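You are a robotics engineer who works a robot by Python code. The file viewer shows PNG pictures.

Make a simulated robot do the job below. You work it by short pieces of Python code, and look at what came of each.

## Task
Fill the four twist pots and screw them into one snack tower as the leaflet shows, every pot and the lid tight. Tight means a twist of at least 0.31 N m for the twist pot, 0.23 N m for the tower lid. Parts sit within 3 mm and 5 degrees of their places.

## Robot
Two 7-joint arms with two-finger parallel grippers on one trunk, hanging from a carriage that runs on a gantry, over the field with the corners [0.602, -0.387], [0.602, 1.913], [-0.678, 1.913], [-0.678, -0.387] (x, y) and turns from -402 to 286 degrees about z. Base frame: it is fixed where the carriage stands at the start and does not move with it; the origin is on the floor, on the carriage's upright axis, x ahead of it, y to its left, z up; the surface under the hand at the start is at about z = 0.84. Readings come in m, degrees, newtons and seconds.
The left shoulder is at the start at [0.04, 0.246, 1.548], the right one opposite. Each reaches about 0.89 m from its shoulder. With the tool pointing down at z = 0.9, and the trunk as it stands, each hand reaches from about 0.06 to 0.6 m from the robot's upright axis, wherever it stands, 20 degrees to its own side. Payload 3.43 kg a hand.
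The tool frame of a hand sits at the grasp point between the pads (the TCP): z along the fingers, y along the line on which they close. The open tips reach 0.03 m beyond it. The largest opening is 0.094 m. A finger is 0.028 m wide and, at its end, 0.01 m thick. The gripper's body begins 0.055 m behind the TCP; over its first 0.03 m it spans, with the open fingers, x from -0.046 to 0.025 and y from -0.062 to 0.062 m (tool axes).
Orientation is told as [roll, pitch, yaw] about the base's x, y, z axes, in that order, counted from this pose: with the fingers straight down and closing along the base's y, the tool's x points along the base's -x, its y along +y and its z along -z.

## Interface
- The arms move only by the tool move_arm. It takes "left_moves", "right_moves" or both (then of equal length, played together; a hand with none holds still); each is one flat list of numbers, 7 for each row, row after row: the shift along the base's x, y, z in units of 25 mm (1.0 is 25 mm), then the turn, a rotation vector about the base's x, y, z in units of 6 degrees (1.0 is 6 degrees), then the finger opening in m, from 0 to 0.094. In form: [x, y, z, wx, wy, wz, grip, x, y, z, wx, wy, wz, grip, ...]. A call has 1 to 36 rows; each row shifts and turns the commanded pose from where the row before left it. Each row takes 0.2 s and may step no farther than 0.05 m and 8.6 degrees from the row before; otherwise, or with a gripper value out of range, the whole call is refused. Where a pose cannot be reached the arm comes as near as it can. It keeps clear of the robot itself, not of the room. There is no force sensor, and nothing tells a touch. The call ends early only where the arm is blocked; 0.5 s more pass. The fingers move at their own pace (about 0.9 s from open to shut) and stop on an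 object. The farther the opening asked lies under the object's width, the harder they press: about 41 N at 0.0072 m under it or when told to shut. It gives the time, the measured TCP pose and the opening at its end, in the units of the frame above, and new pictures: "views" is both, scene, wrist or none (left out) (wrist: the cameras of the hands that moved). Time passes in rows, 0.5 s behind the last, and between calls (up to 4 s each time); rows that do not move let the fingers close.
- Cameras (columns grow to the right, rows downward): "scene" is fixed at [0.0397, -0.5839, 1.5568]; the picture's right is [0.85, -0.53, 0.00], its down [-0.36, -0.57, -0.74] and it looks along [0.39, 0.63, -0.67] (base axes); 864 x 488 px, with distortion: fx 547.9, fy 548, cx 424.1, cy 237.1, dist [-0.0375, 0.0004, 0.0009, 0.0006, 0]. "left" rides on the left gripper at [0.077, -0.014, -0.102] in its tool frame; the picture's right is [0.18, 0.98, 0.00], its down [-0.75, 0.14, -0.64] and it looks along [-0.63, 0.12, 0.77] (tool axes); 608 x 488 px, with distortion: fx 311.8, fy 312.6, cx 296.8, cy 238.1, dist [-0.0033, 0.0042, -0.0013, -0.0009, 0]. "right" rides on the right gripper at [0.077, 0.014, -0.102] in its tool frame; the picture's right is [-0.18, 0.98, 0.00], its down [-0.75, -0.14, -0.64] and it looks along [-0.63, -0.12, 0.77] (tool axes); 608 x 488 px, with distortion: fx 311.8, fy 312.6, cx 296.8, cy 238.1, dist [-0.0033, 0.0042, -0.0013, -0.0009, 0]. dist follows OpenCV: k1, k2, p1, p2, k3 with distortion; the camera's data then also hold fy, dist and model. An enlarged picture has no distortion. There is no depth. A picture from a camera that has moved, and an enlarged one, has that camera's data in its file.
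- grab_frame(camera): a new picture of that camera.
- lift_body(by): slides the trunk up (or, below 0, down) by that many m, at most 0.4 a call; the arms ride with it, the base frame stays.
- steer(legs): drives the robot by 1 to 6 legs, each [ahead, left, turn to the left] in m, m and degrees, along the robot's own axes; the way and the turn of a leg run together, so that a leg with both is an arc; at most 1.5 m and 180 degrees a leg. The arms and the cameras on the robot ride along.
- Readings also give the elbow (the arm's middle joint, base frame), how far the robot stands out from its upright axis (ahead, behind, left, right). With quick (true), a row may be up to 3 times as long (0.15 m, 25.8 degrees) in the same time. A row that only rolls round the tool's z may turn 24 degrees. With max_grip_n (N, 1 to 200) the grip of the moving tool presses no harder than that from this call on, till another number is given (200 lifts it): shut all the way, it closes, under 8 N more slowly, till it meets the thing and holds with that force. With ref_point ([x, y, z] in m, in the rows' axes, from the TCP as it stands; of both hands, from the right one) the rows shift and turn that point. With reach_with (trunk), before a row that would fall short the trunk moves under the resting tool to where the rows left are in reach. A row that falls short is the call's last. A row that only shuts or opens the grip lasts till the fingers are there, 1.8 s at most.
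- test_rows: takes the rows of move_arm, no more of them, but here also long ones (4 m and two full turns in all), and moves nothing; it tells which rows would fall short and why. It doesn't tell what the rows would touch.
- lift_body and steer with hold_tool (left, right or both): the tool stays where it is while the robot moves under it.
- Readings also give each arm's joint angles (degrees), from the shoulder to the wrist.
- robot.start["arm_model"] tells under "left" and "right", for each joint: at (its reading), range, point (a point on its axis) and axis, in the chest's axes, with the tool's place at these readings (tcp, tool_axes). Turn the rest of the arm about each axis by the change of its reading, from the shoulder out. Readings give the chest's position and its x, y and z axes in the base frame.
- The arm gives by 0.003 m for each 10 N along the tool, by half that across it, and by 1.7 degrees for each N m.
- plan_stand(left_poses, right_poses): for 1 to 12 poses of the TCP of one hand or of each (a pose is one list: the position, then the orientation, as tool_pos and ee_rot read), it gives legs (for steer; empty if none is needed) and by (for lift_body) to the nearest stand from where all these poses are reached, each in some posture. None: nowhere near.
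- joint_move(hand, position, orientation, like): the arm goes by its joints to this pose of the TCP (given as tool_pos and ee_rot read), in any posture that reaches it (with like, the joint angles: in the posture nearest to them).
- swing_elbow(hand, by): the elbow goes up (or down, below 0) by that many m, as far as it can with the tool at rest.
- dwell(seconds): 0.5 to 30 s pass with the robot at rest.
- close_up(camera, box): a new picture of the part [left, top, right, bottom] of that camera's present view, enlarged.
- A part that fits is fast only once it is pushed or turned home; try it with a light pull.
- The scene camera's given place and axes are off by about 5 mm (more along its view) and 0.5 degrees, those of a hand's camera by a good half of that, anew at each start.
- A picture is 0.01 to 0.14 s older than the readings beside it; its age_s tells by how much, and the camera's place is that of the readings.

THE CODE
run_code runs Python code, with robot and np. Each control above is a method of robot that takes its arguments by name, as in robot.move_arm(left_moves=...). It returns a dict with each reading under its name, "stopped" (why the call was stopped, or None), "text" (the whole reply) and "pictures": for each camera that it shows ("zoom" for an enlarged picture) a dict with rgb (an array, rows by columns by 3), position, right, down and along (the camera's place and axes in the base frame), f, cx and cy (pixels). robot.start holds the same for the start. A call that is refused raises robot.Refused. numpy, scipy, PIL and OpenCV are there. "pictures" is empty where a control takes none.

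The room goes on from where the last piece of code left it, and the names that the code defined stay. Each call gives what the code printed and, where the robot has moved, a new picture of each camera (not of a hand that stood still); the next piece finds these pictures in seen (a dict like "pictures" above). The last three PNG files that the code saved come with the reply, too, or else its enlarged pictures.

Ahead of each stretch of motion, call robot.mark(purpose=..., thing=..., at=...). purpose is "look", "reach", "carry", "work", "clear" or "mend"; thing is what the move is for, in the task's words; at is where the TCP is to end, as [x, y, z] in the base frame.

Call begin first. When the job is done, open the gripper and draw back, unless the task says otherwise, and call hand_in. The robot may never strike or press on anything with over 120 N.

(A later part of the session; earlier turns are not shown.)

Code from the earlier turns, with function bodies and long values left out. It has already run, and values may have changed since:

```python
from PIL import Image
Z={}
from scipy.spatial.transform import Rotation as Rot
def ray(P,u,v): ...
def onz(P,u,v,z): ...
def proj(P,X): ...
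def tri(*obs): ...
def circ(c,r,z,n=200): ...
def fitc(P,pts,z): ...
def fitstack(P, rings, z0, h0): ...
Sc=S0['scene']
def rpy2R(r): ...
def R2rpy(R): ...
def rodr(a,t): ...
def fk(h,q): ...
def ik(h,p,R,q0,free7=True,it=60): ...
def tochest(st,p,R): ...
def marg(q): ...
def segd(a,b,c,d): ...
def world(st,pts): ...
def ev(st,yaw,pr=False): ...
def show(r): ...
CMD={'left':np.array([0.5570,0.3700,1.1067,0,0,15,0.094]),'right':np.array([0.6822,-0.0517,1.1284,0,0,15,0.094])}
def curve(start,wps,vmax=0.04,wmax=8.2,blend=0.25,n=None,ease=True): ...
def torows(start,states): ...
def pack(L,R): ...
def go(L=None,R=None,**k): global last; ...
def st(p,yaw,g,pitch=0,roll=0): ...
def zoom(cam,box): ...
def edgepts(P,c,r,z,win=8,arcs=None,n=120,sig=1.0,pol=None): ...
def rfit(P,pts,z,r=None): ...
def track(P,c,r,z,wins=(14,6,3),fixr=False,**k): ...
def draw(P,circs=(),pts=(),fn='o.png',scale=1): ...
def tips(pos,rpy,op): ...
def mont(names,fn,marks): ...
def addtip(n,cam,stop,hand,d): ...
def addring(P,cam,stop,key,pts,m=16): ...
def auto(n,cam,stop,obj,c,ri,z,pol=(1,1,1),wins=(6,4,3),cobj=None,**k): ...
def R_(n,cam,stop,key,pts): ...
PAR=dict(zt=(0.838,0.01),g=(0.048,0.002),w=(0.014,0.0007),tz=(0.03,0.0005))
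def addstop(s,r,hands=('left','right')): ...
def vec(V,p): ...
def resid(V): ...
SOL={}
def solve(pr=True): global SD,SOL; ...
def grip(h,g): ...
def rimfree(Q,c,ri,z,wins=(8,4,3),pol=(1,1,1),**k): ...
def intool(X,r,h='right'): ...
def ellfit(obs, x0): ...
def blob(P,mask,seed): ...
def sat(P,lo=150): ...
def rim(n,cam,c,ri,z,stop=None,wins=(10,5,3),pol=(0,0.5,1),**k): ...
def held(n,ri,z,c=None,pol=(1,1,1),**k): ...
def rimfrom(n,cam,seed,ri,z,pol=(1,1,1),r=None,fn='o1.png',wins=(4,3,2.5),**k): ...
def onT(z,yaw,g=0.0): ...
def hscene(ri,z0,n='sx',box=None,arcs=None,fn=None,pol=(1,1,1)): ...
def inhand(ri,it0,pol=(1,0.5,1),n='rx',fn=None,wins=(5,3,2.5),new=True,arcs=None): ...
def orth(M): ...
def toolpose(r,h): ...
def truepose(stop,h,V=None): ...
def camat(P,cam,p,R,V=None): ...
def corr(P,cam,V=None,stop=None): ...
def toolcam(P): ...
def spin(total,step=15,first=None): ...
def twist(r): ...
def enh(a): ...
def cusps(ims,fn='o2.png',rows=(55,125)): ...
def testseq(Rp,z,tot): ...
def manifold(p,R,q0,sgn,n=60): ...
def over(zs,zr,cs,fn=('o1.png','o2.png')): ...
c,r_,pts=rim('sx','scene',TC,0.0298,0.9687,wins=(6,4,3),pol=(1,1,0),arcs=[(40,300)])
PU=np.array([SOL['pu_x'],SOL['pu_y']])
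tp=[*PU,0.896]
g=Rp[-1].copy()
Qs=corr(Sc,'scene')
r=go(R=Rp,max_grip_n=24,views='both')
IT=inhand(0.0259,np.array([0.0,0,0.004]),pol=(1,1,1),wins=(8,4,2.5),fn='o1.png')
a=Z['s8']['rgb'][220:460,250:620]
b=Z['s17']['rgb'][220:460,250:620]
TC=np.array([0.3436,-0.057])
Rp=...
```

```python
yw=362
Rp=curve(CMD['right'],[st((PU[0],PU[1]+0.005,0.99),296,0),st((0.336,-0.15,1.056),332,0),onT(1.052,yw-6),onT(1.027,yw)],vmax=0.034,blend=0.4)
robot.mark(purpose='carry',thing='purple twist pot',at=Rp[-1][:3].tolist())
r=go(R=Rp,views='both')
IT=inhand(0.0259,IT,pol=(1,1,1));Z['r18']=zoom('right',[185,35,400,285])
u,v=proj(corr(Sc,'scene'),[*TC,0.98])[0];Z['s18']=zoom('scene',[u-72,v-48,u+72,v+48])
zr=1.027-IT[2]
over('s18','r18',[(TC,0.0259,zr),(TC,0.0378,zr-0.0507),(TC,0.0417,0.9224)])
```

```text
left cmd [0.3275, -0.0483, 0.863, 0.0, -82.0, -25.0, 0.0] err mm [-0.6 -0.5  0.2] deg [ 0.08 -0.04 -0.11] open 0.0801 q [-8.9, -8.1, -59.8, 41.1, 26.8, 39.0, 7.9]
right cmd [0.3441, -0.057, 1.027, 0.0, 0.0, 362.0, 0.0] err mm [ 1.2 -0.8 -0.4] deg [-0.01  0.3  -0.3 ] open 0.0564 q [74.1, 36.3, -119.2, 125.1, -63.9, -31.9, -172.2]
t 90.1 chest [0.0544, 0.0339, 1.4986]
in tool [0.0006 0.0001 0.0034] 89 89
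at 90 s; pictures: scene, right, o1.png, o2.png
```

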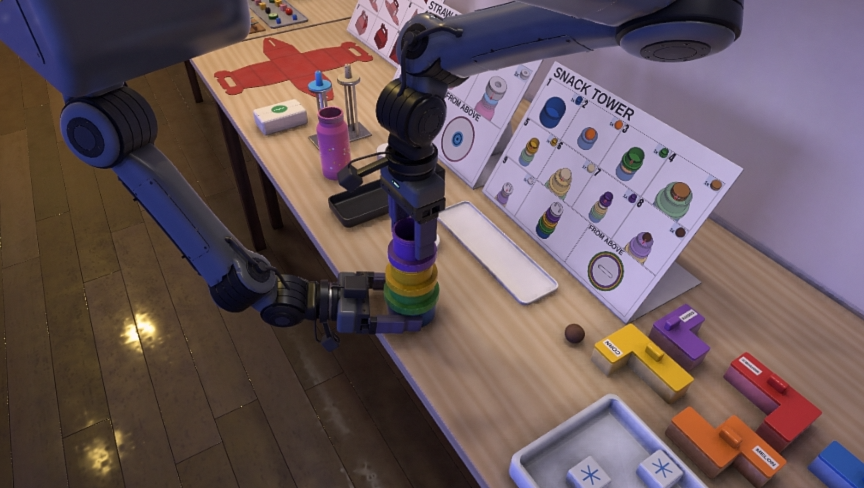

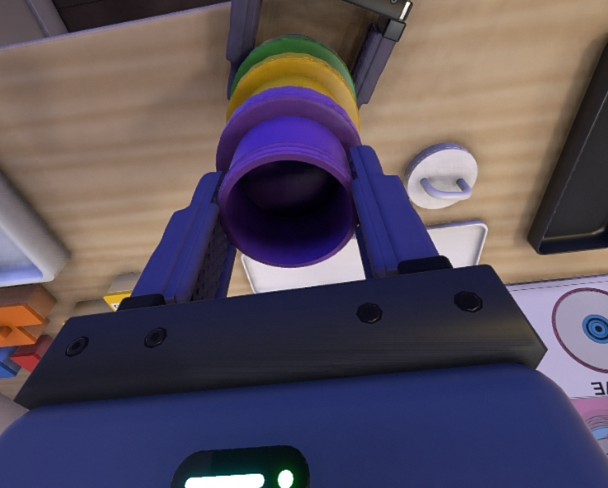

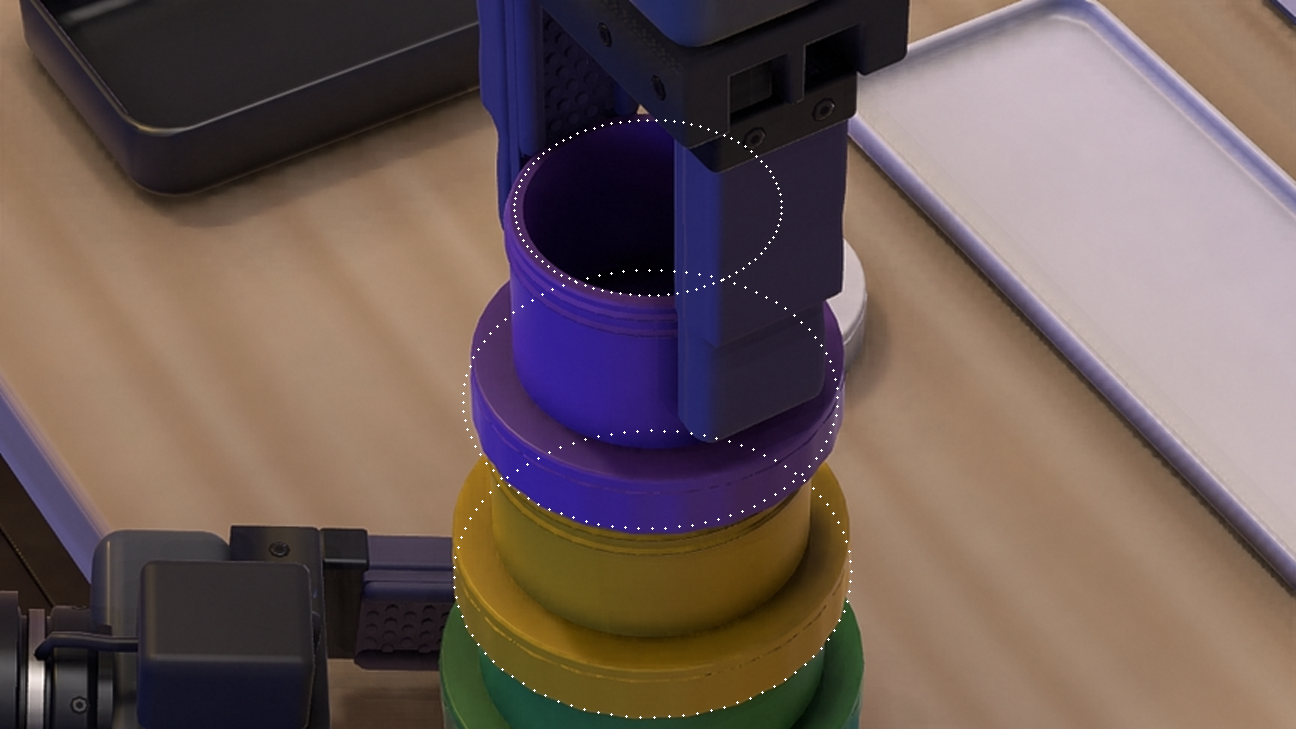

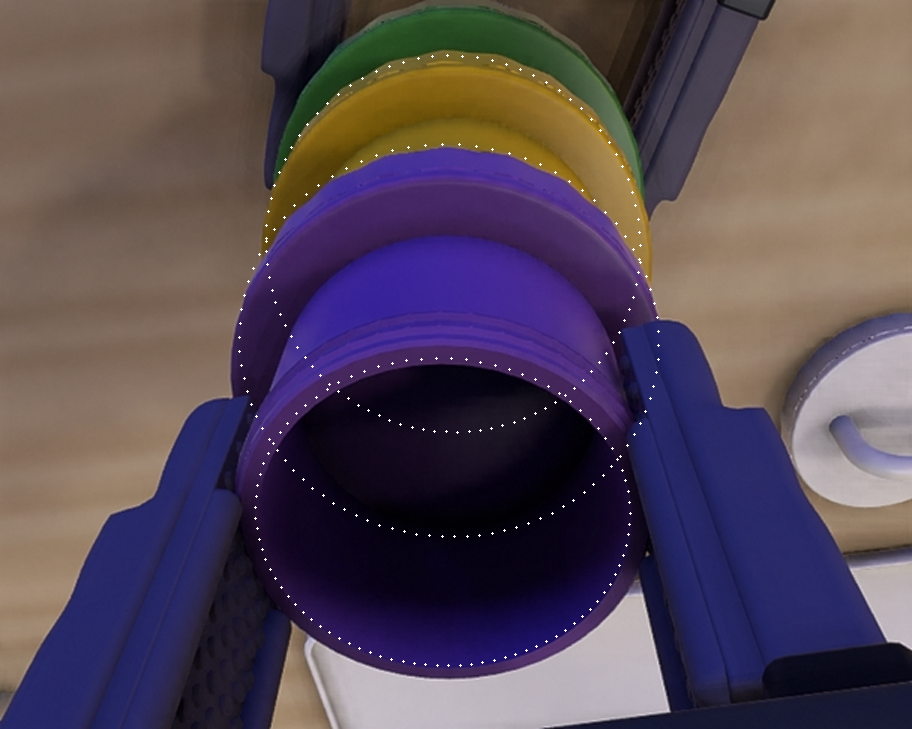

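```python
a=onT(1.0245,362);a[:2]+=[-0.0011,0.0007];b=onT(1.0135,362);b[:2]+=[-0.0008,0.0005]
Rp=[a]+curve(a,[b],vmax=0.006)
robot.mark(purpose='carry',thing='purple twist pot',at=b[:3].tolist())
r=go(R=Rp,views='both');twist(r)
hscene(0.0259,1.0125,arcs=[(100,235)],fn='o1.png',pol=(1,1,1));inhand(0.0259,IT,pol=(1,1,1));HIST=[Z['rx']]
```

```text
left cmd [0.3275, -0.0483, 0.863, 0.0, -82.0, -25.0, 0.0] err mm [-0.5 -0.3 -0.1] deg [-0.1  -0.18 -0.1 ] open 0.0801 q [-8.9, -8.2, -59.7, 40.7, 26.7, 39.3, 8.0]
right cmd [0.3433, -0.0565, 1.0135, 0.0, 0.0, 362.0, 0.0] err mm [-1.  -0.8  3.4] deg [-0.01  0.3  -0.2 ] open 0.0564 q [77.7, 32.9, -125.9, 123.9, -57.8, -31.1, -171.8]
t 91.0 chest [0.0546, 0.0338, 1.499]
lag {'left': array([-0.1 , -0.18, -0.1 ]), 'right': array([ 0.  ,  0.24, -0.19])}
rim z by scene 1.0131 across -0.0002 41 42
in tool [0.0006 0.0001 0.0035] 91 92
at 91 s; pictures: scene, right, o1.png
```

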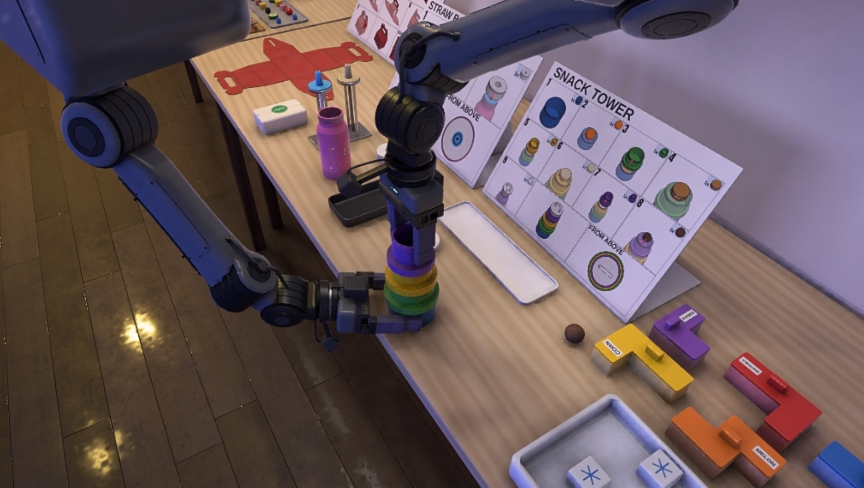

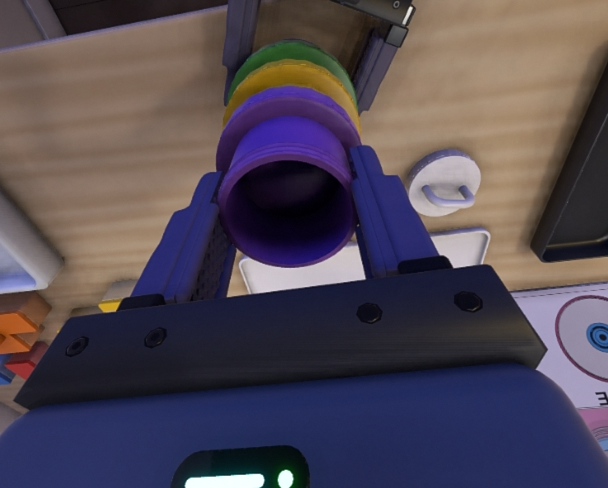

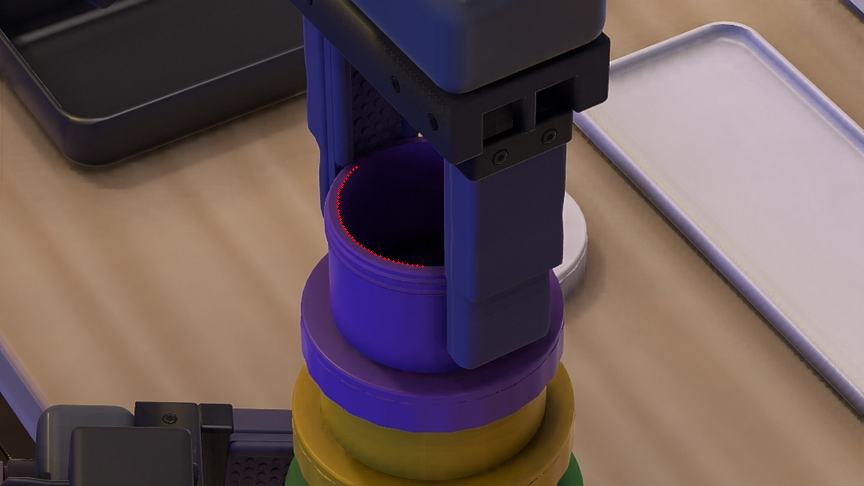

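```python
robot.mark(purpose='work',thing='purple twist pot',at=[*TC,1.0125])
first=st((TC[0]+0.0001,TC[1],1.0125),355,0)
Rp=spin(336,step=16,first=first);s=Rp[-1].copy()
for d in(10,6):s=s.copy();s[5]-=d;Rp.append(s)
r=go(R=Rp,views='both');twist(r)
hscene(0.0259,1.009,arcs=[(100,250)],fn='o1.png',pol=(1,1,1));inhand(0.0259,IT,pol=(1,1,1));HIST.append(Z['rx']);cusps(HIST,rows=(110,180))
```

```text
left cmd [0.3275, -0.0483, 0.863, 0.0, -82.0, -25.0, 0.0] err mm [-0.6 -0.5  1. ] deg [ 0.08 -0.04 -1.01] open 0.0796 q [-8.7, -7.5, -60.4, 41.9, 26.4, 38.4, 8.0]
right cmd [0.3437, -0.057, 1.0125, 0.0, 0.0, 10.0, 0.0] err mm [-0.2 -0.3  1.2] deg [0.06 0.21 0.6 ] open 0.0564 q [56.7, 41.1, -100.2, 122.0, -74.5, -37.9, 172.1]
t 96.3 chest [0.0544, 0.0348, 1.4981]
lag {'left': array([ 0.08, -0.04, -1.01]), 'right': array([0.16, 0.22, 0.61])}
rim z by scene 1.0090 across 0.0005 43 43
in tool [0.0006 0.0001 0.0035] 92 92
at 96 s; pictures: scene, right, o1.png, o2.png
```

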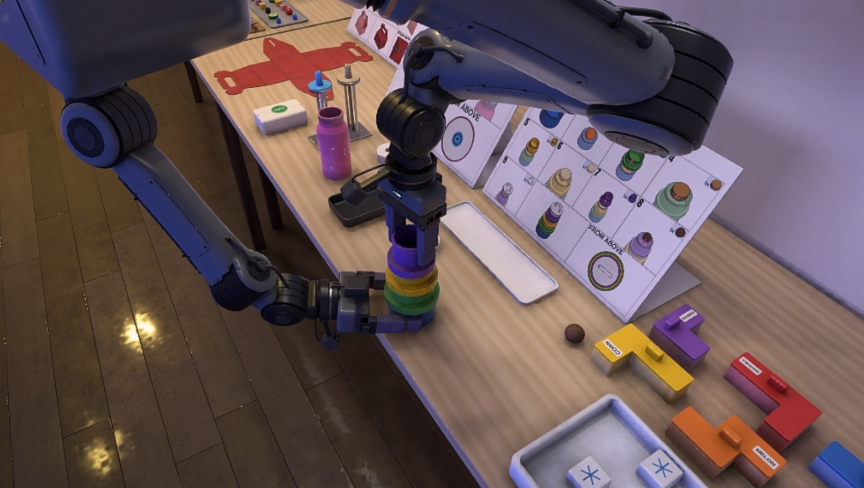

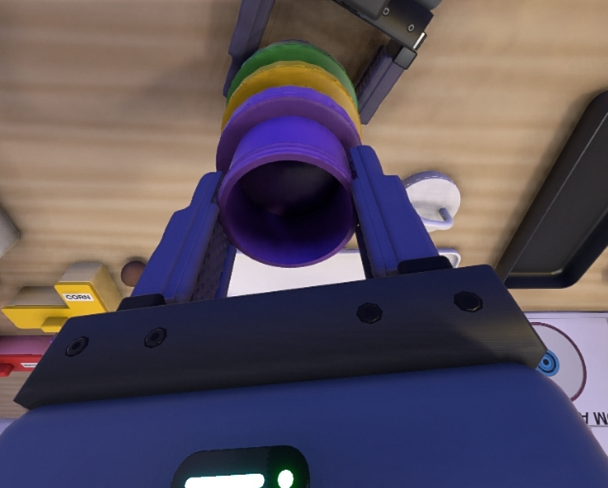

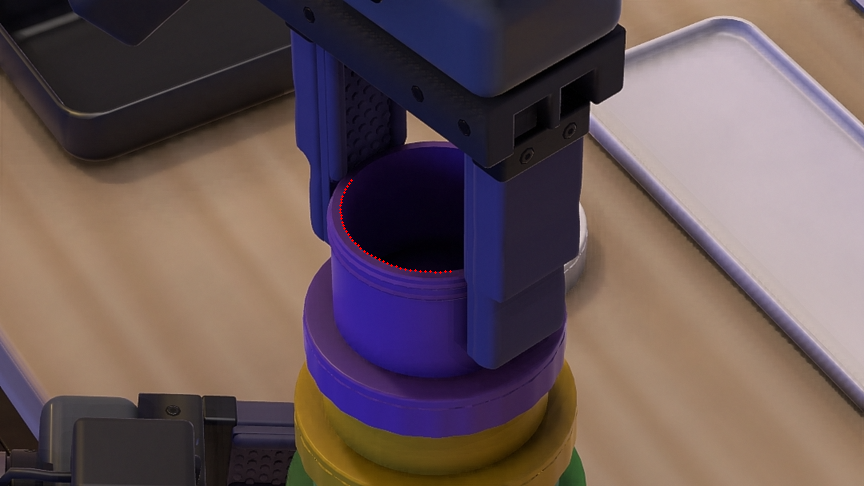

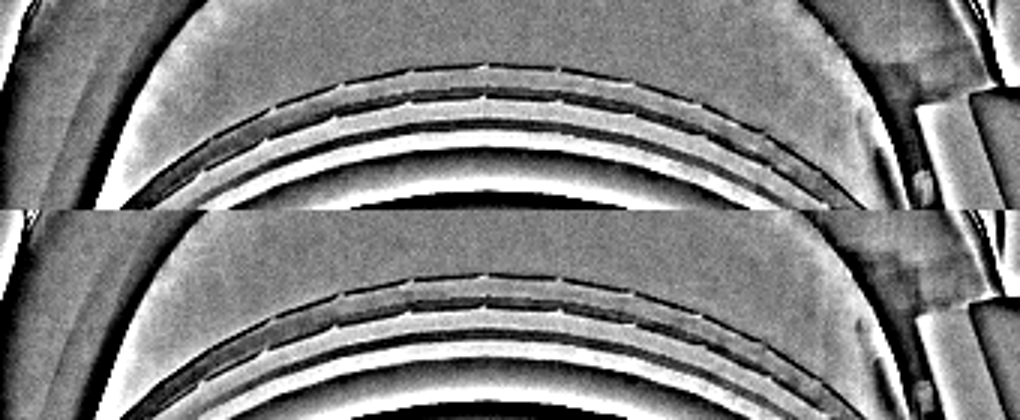

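```python
L0=CMD['left'].copy()
def lturn(d):
    s=L0.copy();Rz=Rot.from_euler('z',d,degrees=True).as_matrix()[:2,:2];s[:2]=TC+Rz@(L0[:2]-TC);s[5]+=d;return s
for d in(10,16,22):print(d,robot.test_rows(**pack([lturn(x) for x in np.linspace(0,d,5)[1:]],None))['text'][:200])
Z['s19a']=zoom('scene',[340,245,484,335])
```

```text
10 every row is in reach
16 left hand would fall short: row 1, 2, 3, 4 (row 1: the arm would meet the robot's body; short by 0.001 m and 4.0 degrees; the last pose is in reach with the trunk moved by -0.1 m; with reach_with the 
22 left hand would fall short: row 1, 2, 3, 4 (row 1: the arm would meet the robot's body; short by 0.002 m and 6.0 degrees; the last pose is in reach with the trunk moved by -0.15 m; with reach_with the
at 96 s; pictures: scene, 208_zoom.png
```

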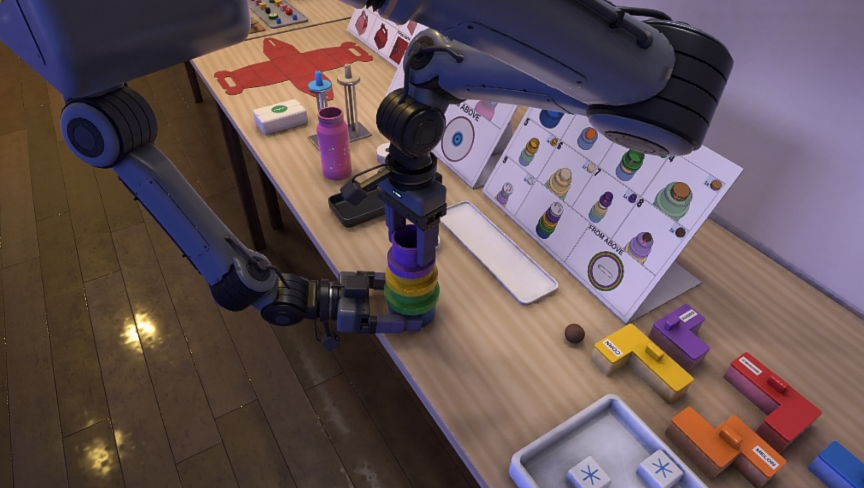

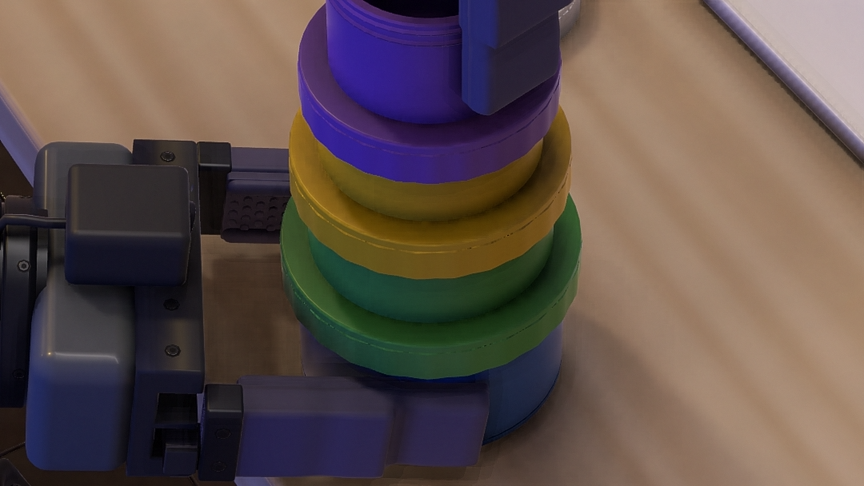

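```python
def outline(P,r,z,arc=(180,300)):
    Q=corr(P,'scene');pts=edgepts(Q,TC,r,z,win=7,arcs=[arc],n=720,sig=0.8)
    X=np.array([onz(Q,u,v,z) for u,v in pts])[:,:2]-TC;a=np.degrees(np.arctan2(X[:,1],X[:,0]))%360;rr=np.linalg.norm(X,axis=1)
    A=np.c_[np.ones_like(a),np.cos(np.radians(a)),np.sin(np.radians(a))];d=rr-A@np.linalg.lstsq(A,rr,rcond=None)[0];d=np.clip(d,-5e-4,5e-4)
    out=[]
    for N in range(12,41):
        c=(d*np.exp(-1j*N*np.radians(a))).mean();out.append((abs(c),N,(-np.degrees(np.angle(c))/N)%(360/N)))
    return out
for n in('s8','s17','s19a'):
    for nm,r_,z in(('green',0.0456,0.884),('yellow',0.0417,0.9224)):
        if n=='s8' and nm=='yellow':continue
        o=outline(Z[n],r_,z);b=max(o);print(n,nm,'best N',b[1],'amp mm',round(b[0]*2000,2),'phase',round(b[2],1),[(x[1],round(x[2],1)) for x in o if x[1] in(20,24)])
a=Z['s17']['rgb'][190:420,260:600];b=Z['s19a']['rgb'][190:420,260:600]
Image.fromarray(np.vstack([enh(a),enh(b)])).resize((1020,1380),Image.BICUBIC).save('o2.png')
```

```text
s8 green best N 25 amp mm 0.22 phase 8.0 [(20, np.float64(13.5)), (24, np.float64(13.4))]
s17 green best N 25 amp mm 0.23 phase 7.9 [(20, np.float64(13.2)), (24, np.float64(13.2))]
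s17 yellow best N 24 amp mm 0.23 phase 8.9 [(20, np.float64(7.3)), (24, np.float64(8.9))]
s19a green best N 25 amp mm 0.22 phase 7.9 [(20, np.float64(12.6)), (24, np.float64(13.2))]
s19a yellow best N 24 amp mm 0.2 phase 8.9 [(20, np.float64(7.3)), (24, np.float64(8.9))]
at 96 s; pictures: o2.png
```

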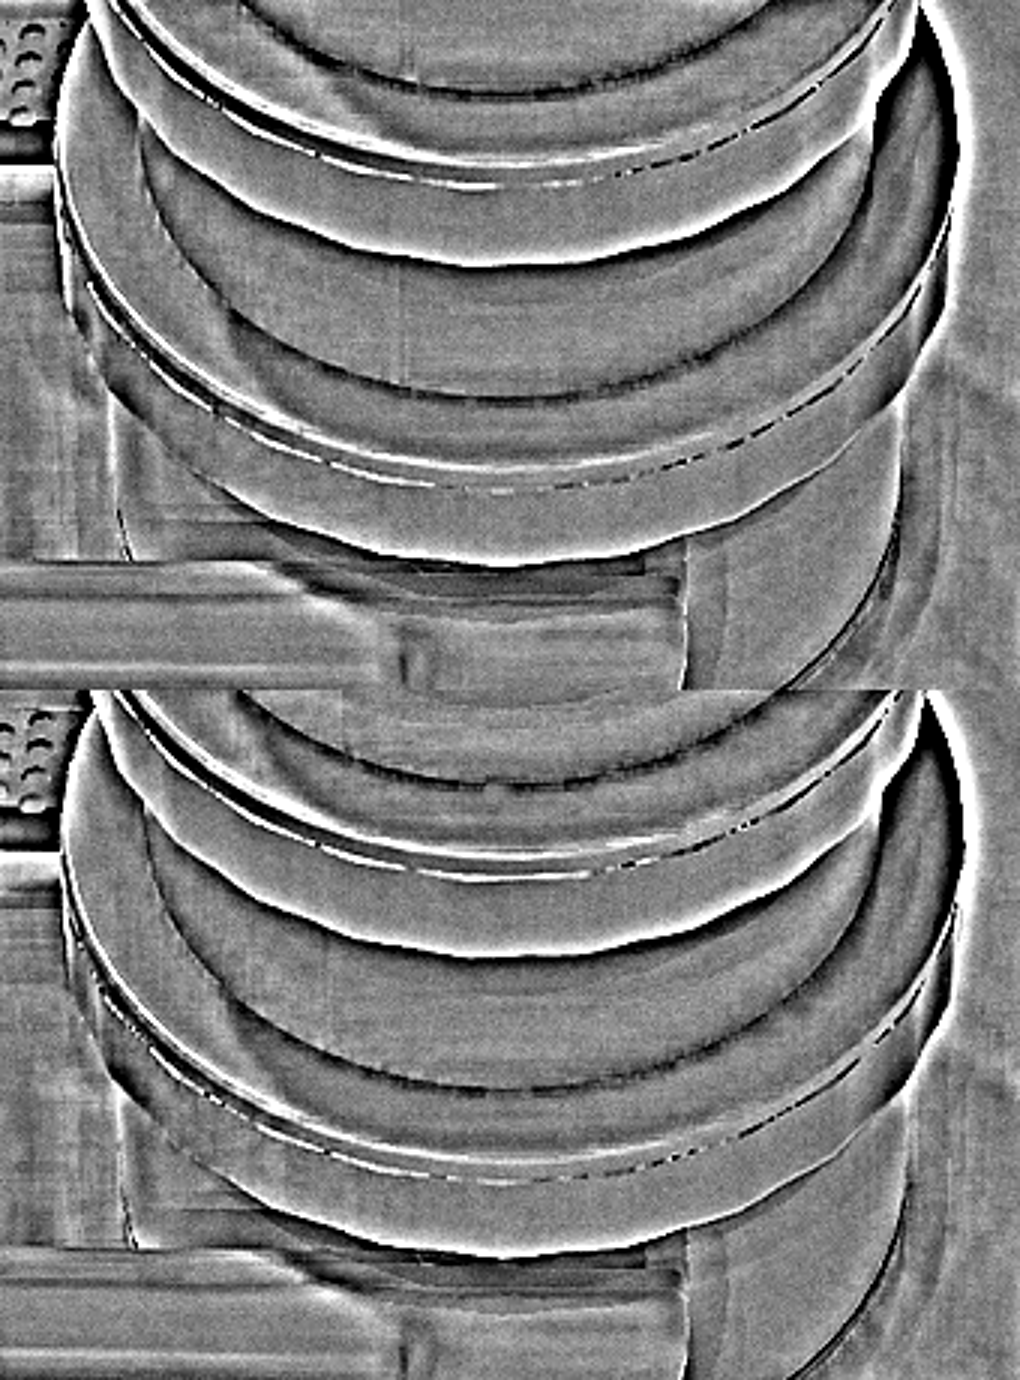

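```python
Lp=[lturn(x) for x in(1.7,3.4,5.0)];Rp=spin(5,step=1.7);t=robot.test_rows(**pack(Lp,Rp))['text'];print(t)
if 'every row' in t:
    r=go(Lp,Rp,views='both');twist(r)
    inhand(0.0259,IT,pol=(1,1,1));HIST.append(Z['rx']);cusps(HIST[-2:],rows=(110,180))
    Z['s19b']=zoom('scene',[340,245,484,335])
    for n in('s19a','s19b'):
        for nm,r_,z,N in(('green',0.0456,0.884,25),('yellow',0.0417,0.9224,24),('purple',0.0378,0.9583,None)):
            o=outline(Z[n],r_,z);b=max(o);print(n,nm,'best N',b[1],'amp mm',round(b[0]*2000,2),'phase',round(b[2],1))
```

```text
every row is in reach
left cmd [0.3268, -0.0497, 0.863, 0.0, -82.0, -20.0, 0.0] err mm [-0.   0.8  1. ] deg [ 0.17  0.14 -6.01] open 0.0796 q [-8.6, -7.5, -60.5, 41.6, 26.3, 38.3, 8.0]
right cmd [0.3437, -0.057, 1.0125, 0.0, 0.0, 5.0, 0.0] err mm [ 0.2 -0.7  1.1] deg [0.36 0.44 0.8 ] open 0.0564 q [42.4, 42.1, -82.8, 120.7, -84.1, -42.3, 172.9]
t 97.3 chest [0.055, 0.0336, 1.5001]
lag {'left': array([ 0.18,  0.1 , -6.02]), 'right': array([0.36, 0.48, 0.88])}
in tool [0.0006 0.0001 0.0035] 93 95
s19a green best N 25 amp mm 0.22 phase 7.9
s19a yellow best N 24 amp mm 0.2 phase 8.9
s19a purple best N 25 amp mm 0.19 phase 9.5
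s19b green best N 25 amp mm 0.22 phase 7.7
s19b yellow best N 24 amp mm 0.21 phase 9.0
s19b purple best N 25 amp mm 0.18 phase 6.1
at 97 s; pictures: scene, right, o2.png
```

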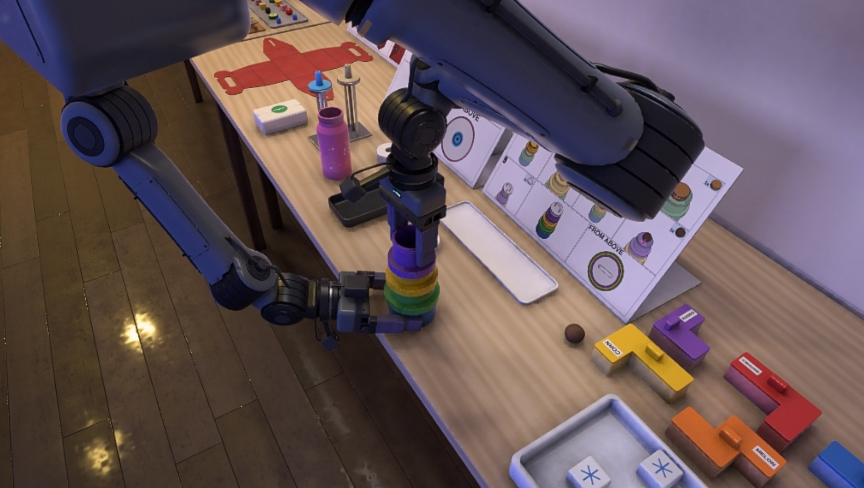

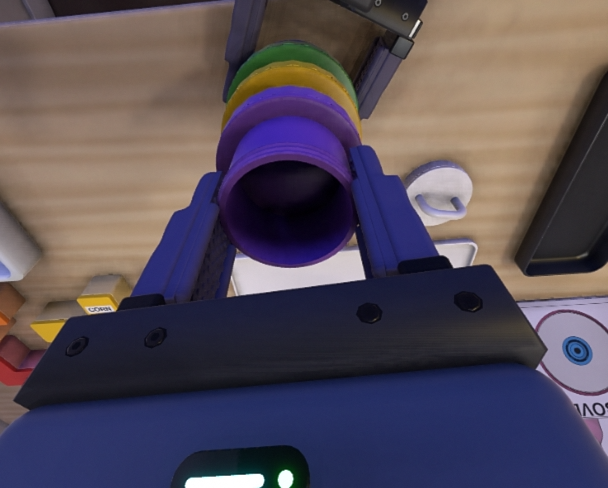

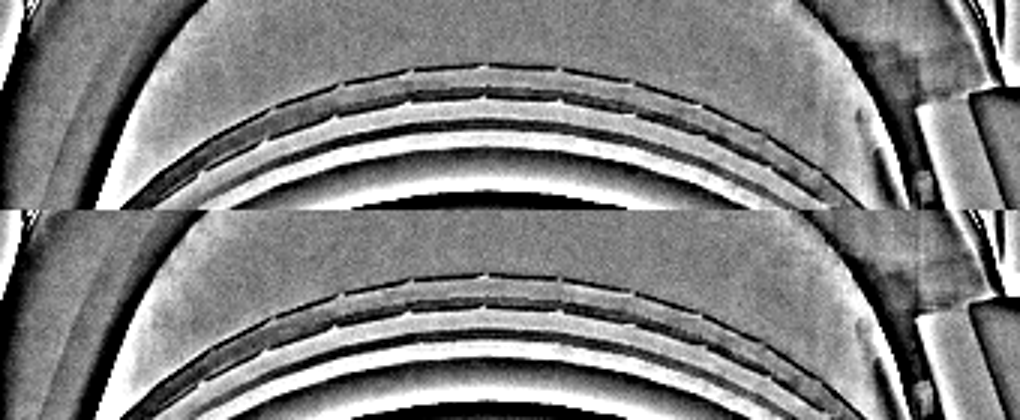

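```python
print(r['text'][:700])
CMD['left']=L0.copy()
robot.mark(purpose='clear',thing='purple twist pot',at=[*TC,1.055])
r=go(R=[grip('right',0.076)],views='both');twist(r)
Qb=corr(Z['b'],'scene');Qh=corr(Z['h'],'right',stop='0')
print(ellfit([(Qb,[(616,215),(632,177),(668,162),(710,180),(733,224),(715,263),(675,277),(633,258)]),(Qh,[(124,72),(138,32),(165,17),(198,35),(213,72),(200,110),(165,126),(135,108)])],[0.535,-0.249,0.857,0.016,0.016]))
Z['s20c']=zoom('scene',[520,300,650,380]);Qs=corr(Sc,'scene');print('corn box corner',onz(Qs,594,345,0.875),onz(Qs,632,323,0.875))
```

```text
time: 97.3
left_tool_pos: [0.3268, -0.0489, 0.864]
left_ee_rot: [0.7, -81.8, -26.7]
left_opening: 0.0796
left_joint angles: [-8.6, -7.5, -60.5, 41.6, 26.3, 38.3, 8.0]
left_elbow: [0.0141, 0.2047, 1.1694]
right_tool_pos: [0.3439, -0.0577, 1.0136]
right_ee_rot: [0.4, 0.4, 5.8]
right_opening: 0.0564
right_joint angles: [42.4, 42.1, -82.8, 120.7, -84.1, -42.3, 172.9]
right_elbow: [0.3924, -0.3427, 1.3]
left joints allow a turn about the tool's z of: [0.0, -30.0]
right joints allow a turn about the tool's z of: [0.0, -360.0]
trunk travel left (down, up): [-0.733, 0.048]
robot x, y, heading: [0.0533, 0.0372, 15.0]
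stands out: [0.372, 0.094, 0.311, 0.52]
chest position: [0.055, 0.0336, 1.5001]
ches
left cmd [0.3275, -0.0483, 0.863, 0.0, -82.0, -25.0, 0.0] err mm [-2.2  0.4  1.4] deg [ 0.06 -0.03 -0.  ] open 0.0796 q [-8.9, -8.2, -59.7, 40.8, 26.8, 39.2, 8.0]
right cmd [0.3437, -0.057, 1.0125, 0.0, 0.0, 5.0, 0.076] err mm [ 2.5 -2.  -1.1] deg [0.47 0.34 0.2 ] open 0.0766 q [42.1, 42.4, -82.8, 120.4, -83.2, -42.6, 172.7]
t 98.4 chest [0.0551, 0.0336, 1.4999]
lag {'left': array([ 0.06, -0.03, -0.  ]), 'right': array([0.49, 0.29, 0.19])}
(array([ 0.5352, -0.2447,  0.8558,  0.0159,  0.0155]), np.float64(0.4873819448379012))
corn box corner [ 0.5317 -0.2862  0.875 ] [ 0.6146 -0.2865  0.875 ]
at 98 s; pictures: scene, right, 216_zoom.png
```

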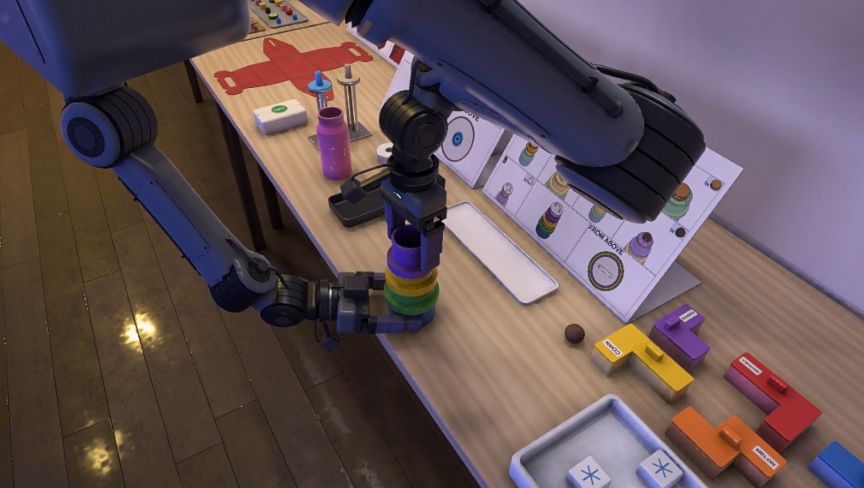

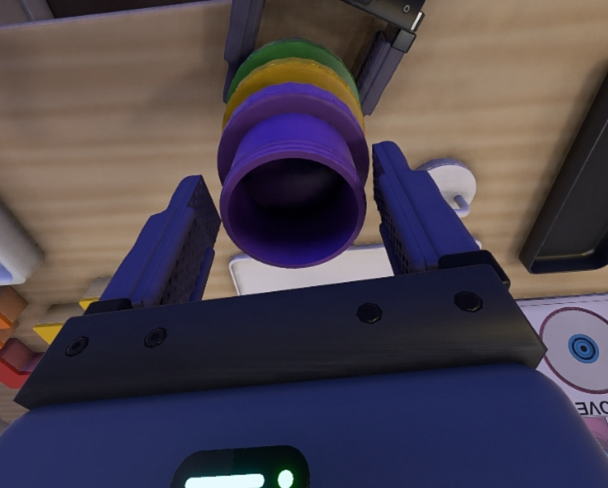

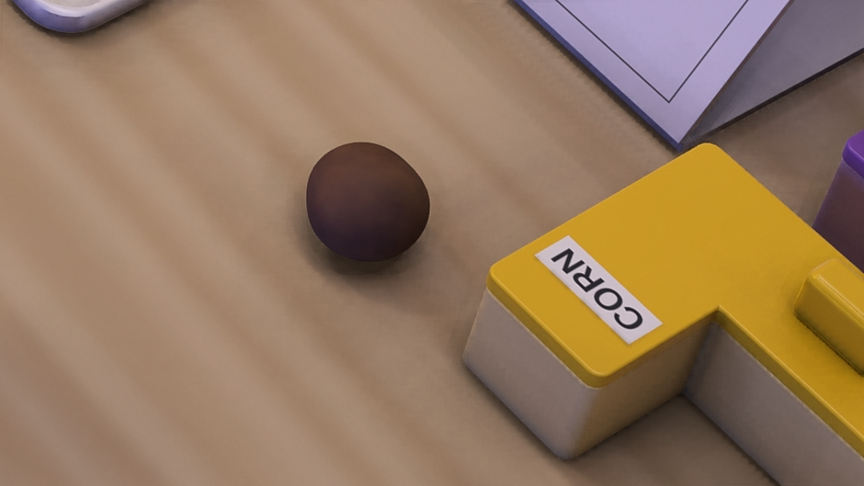

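```python
CO=np.array([0.5352,-0.2447]);tp=[*CO,0.881]
Rp=curve(CMD['right'],[st((*TC,1.018),16,0.076),st((*TC,1.062),36,0.074),st((0.45,-0.165,1.04),64,0.058),st((*CO,0.96),84,0.05),st(tp,90,0.05)],vmax=0.034,blend=0.35)
g=Rp[-1].copy();g[6]=0;Rp.append(g);print(np.array(Rp)[:,[0,1,2,5,6]]);t=robot.test_rows(**pack(None,Rp))['text'];print(t)
if 'every row' in t:
    robot.mark(purpose='reach',thing='chocolate ball',at=tp)
    r=go(R=Rp,max_grip_n=9,views='both');Z['r21']=zoom('right',[225,120,355,250])
    hscene(0.0259,1.009,arcs=[(0,360)],fn='o1.png',pol=(1,1,1));Image.fromarray(Z['r21']['rgb']).save('o2.png')
```

```text
[[ 0.3437 -0.057   1.0149  9.7334  0.076 ]
 [ 0.3436 -0.057   1.0228 17.6223  0.0758]
 [ 0.3436 -0.057   1.0389 25.5113  0.075 ]
 [ 0.3469 -0.0604  1.0537 33.4002  0.0738]
 [ 0.3651 -0.0788  1.0566 41.2422  0.0708]
 [ 0.3879 -0.102   1.0528 47.6602  0.0673]
 [ 0.4106 -0.125   1.0481 53.6387  0.0639]
 [ 0.4332 -0.1478  1.0417 59.5145  0.0607]
 [ 0.4552 -0.1694  1.0309 65.0519  0.0578]
 [ 0.476  -0.1893  1.0154 70.0964  0.0556]
 [ 0.4957 -0.2078  0.997  74.7381  0.0537]
 [ 0.5151 -0.2259  0.978  79.3562  0.0519]
 [ 0.5308 -0.2406  0.9535 83.7754  0.0504]
 [ 0.5352 -0.2447  0.9219 86.8946  0.05  ]
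 [ 0.5352 -0.2447  0.8957 88.8821  0.05  ]
 [ 0.5352 -0.2447  0.881  90.      0.05  ]
 [ 0.5352 -0.2447  0.881  90.      0.    ]]
every row is in reach
left cmd [0.3275, -0.0483, 0.863, 0.0, -82.0, -25.0, 0.0] err mm [-2.2  0.3  1.4] deg [ 0.05 -0.02 -0.1 ] open 0.0796 q [-8.7, -8.5, -59.6, 40.2, 26.7, 39.5, 8.0]
right cmd [0.5352, -0.2447, 0.881, 0.0, 0.0, 90.0, 0.0] err mm [-0.7  0.  -1.2] deg [ 0.1 -0.  -0.2] open 0.0301 q [60.7, 50.0, -116.3, 77.3, -38.4, -8.4, 43.0]
t 104.0 chest [0.0541, 0.0346, 1.5005]
rim z by scene 1.0091 across -0.0002 120 120
at 104 s; pictures: scene, right, o1.png, o2.png
```

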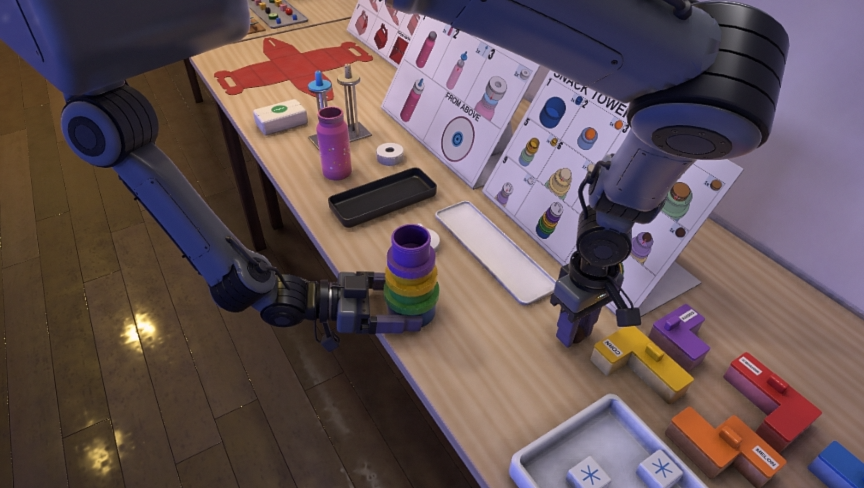

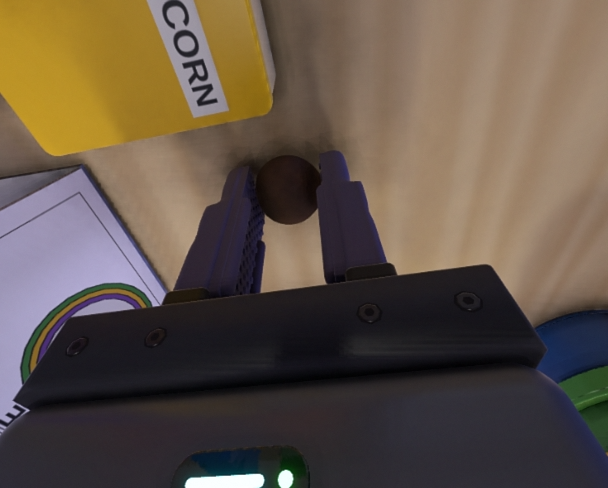

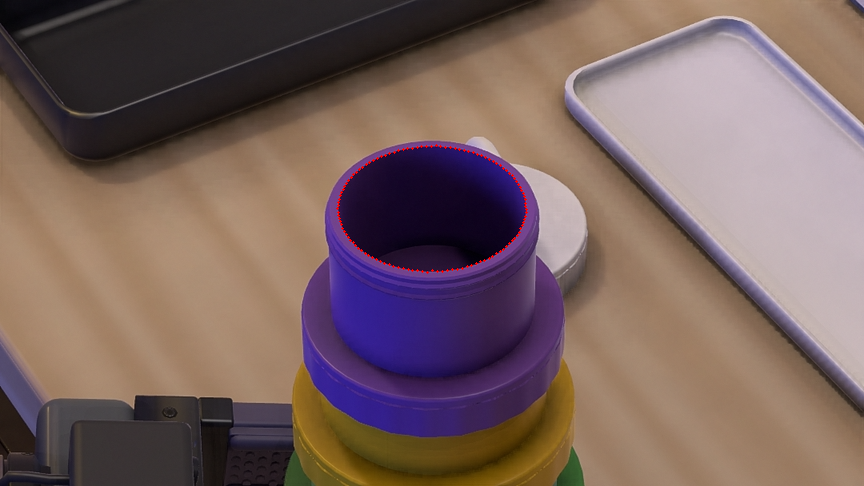

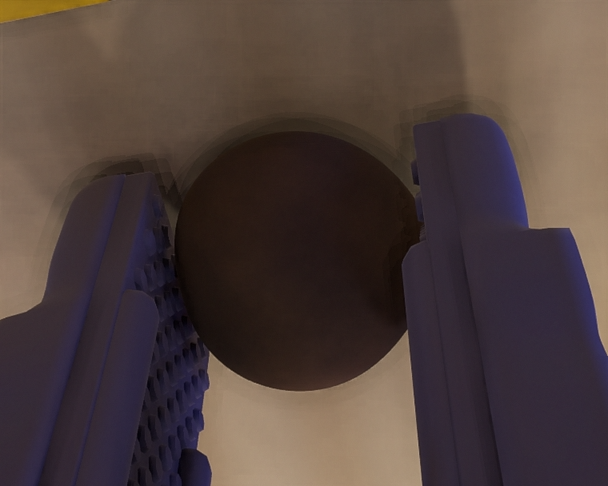

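```python
Z['s21']=Z['sx'];TC=np.array([0.3434,-0.0569]);tp=[*TC,1.041]
Rp=curve(CMD['right'],[st((CO[0]-0.003,CO[1]+0.004,0.95),101,0),st((0.42,-0.132,1.075),146,0),st((*TC,1.072),172,0),st(tp,181,0)],vmax=0.035,blend=0.4)
print(np.array(Rp)[:,[0,1,2,5]]);t=robot.test_rows(**pack(None,Rp))['text'];print(t)
if 'every row' in t:
    robot.mark(purpose='carry',thing='chocolate ball',at=tp)
    r=go(R=Rp,views='both');Z['r22']=zoom('right',[205,80,385,250])
```

```text
[[  0.5343  -0.2435   0.9018  93.3166]
 [  0.5311  -0.2398   0.936   99.1859]
 [  0.5171  -0.2261   0.9645 106.7158]
 [  0.4985  -0.208    0.9876 114.5325]
 [  0.479   -0.1891   1.0093 122.3517]
 [  0.4594  -0.1702   1.0309 130.1878]
 [  0.4389  -0.1503   1.0506 138.2391]
 [  0.4174  -0.1294   1.0658 146.3841]
 [  0.3948  -0.1073   1.0736 154.529 ]
 [  0.3709  -0.0838   1.0731 162.6739]
 [  0.3493  -0.0627   1.0694 170.8188]
 [  0.3434  -0.0569   1.0536 177.3348]
 [  0.3434  -0.0569   1.041  181.    ]]
every row is in reach
left cmd [0.3275, -0.0483, 0.863, 0.0, -82.0, -25.0, 0.0] err mm [-2.2  0.3  1.4] deg [ 0.06 -0.03 -0.  ] open 0.0796 q [-8.7, -8.5, -59.6, 40.2, 26.8, 39.5, 8.1]
right cmd [0.3434, -0.0569, 1.041, 0.0, 0.0, 181.0, 0.0] err mm [ 0.7 -1.1 -0.5] deg [-0.1  0.1  0. ] open 0.0301 q [77.5, 35.1, -121.2, 127.1, -63.8, -30.6, 11.7]
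t 107.1 chest [0.0541, 0.0346, 1.5005]
at 107 s; pictures: scene, right, 225_zoom.png
```

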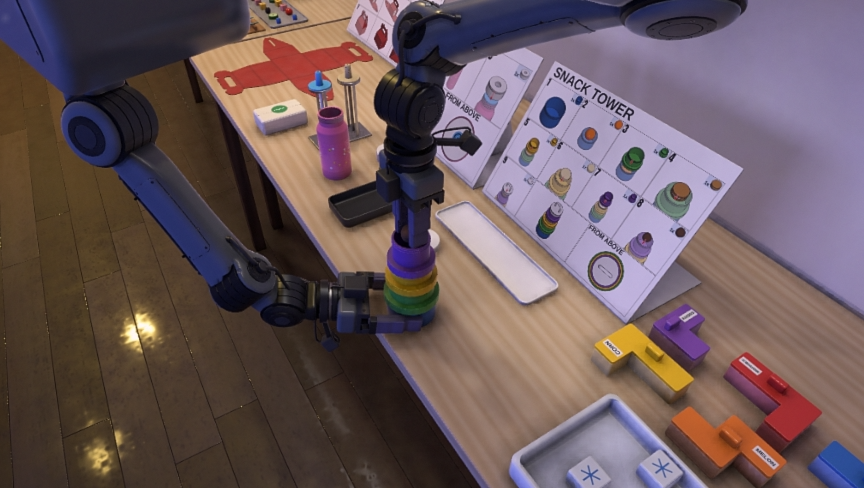

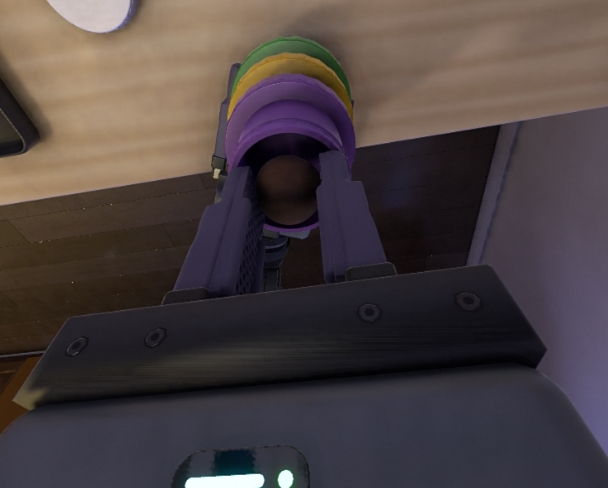

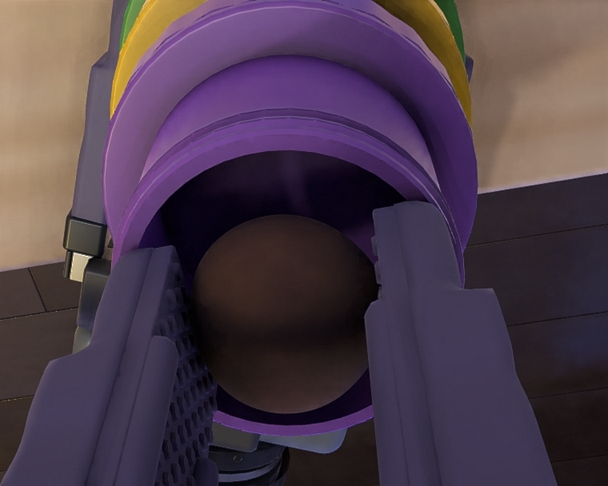

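```python
robot.mark(purpose='clear',thing='chocolate ball',at=tp)
r=go(R=[grip('right',0.038)],views='both');Z['r23']=zoom('right',[205,80,385,250]);addstop('23',r,('right',))
c,r_,pts=rim('r23','right',TC,0.0259,1.0091,wins=(10,4,3),pol=(1,1,1),arcs=[(-55,55),(150,205)]);draw(Z['r23'],[],pts,'o1.png')
PAR['T4_x']=(TC[0],0.01);PAR['T4_y']=(TC[1],0.01);PAR['T4_z']=(0.117,0.01);addring(Z['r23'],'right','23',('T4','pu_ri','pu_h'),pts)
c,r_,pts=rim('s21','scene',TC,0.0259,1.0091,wins=(6,4,3),pol=(1,1,1));addring(Z['s21'],'scene','23',('T4','pu_ri','pu_h'),pts)
solve(False);print({k:round(float(SOL[k]),4) for k in['T4_x','T4_y','T4_z','zt','li_x','li_y','li_h','pu_h']})
LI=np.array([SOL['li_x'],SOL['li_y']]);tp=[*LI,0.8738]
Qs=corr(Sc,'scene');print('tray edge',onz(Qs,436,213,0.848),onz(Qs,470,250,0.848))
Rp=curve(CMD['right'],[st((TC[0]+0.002,TC[1]+0.003,1.062),193,0.05),st((0.42,0.043,1.055),248,0.074),st((*LI,0.97),285,0.083),st(tp,305,0.083)],vmax=0.03,blend=0.35)
g=Rp[-1].copy();g[6]=0;Rp.append(g);print(np.array(Rp)[:,[0,1,2,5,6]]);print(robot.test_rows(**pack(None,Rp))['text'])
```

```text
left cmd [0.3275, -0.0483, 0.863, 0.0, -82.0, -25.0, 0.0] err mm [-2.2  0.3  1.4] deg [ 0.01 -0.11 -0.1 ] open 0.0796 q [-8.7, -8.5, -59.6, 40.2, 26.8, 39.5, 8.1]
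right cmd [0.3434, -0.0569, 1.041, 0.0, 0.0, 181.0, 0.038] err mm [-0.1 -1.  -0.3] deg [-0.1  0.1  0. ] open 0.0383 q [77.6, 35.1, -121.1, 127.3, -64.0, -30.5, 11.8]
t 107.8 chest [0.0541, 0.0346, 1.5004]
r23 [ 0.3434 -0.0578] 0.02603 56 56
s21 [ 0.3435 -0.0569] 0.02587 120 120
cost 84.06380338240245 576
{'T4_x': 0.3432, 'T4_y': -0.0576, 'T4_z': 0.1177, 'zt': 0.8413, 'li_x': 0.4435, 'li_y': 0.0741, 'li_h': 0.0142, 'pu_h': 0.0507}
tray edge [0.5132 0.1343 0.848 ] [0.5092 0.0087 0.848 ]
[[  0.3442  -0.0557   1.0495 185.8753   0.0429]
 [  0.348   -0.0505   1.0598 194.0009   0.0498]
 [  0.3578  -0.0378   1.0608 202.1264   0.054 ]
 [  0.3688  -0.0235   1.0598 210.252    0.0575]
 [  0.3798  -0.0092   1.0588 218.3775   0.0611]
 [  0.3908   0.0051   1.0577 226.5031   0.0646]
 [  0.4016   0.0191   1.056  234.6286   0.0681]
 [  0.4115   0.0319   1.0514 242.7542   0.0713]
 [  0.4201   0.0431   1.043  250.8797   0.0742]
 [  0.4269   0.0521   1.0294 259.0052   0.0767]
 [  0.4322   0.0591   1.0111 267.1308   0.0787]
 [  0.4373   0.0658   0.9921 275.2563   0.0806]
 [  0.4414   0.0713   0.9694 283.3819   0.0822]
 [  0.4435   0.074    0.9407 291.0543   0.083 ]
 [  0.4435   0.0741   0.911  297.2745   0.083 ]
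 [  0.4435   0.0741   0.8872 302.2188   0.083 ]
 [  0.4435   0.0741   0.8738 305.       0.083 ]
 [  0.4435   0.0741   0.8738 305.       0.    ]]
every row is in reach
at 108 s; pictures: scene, right, o1.png
```

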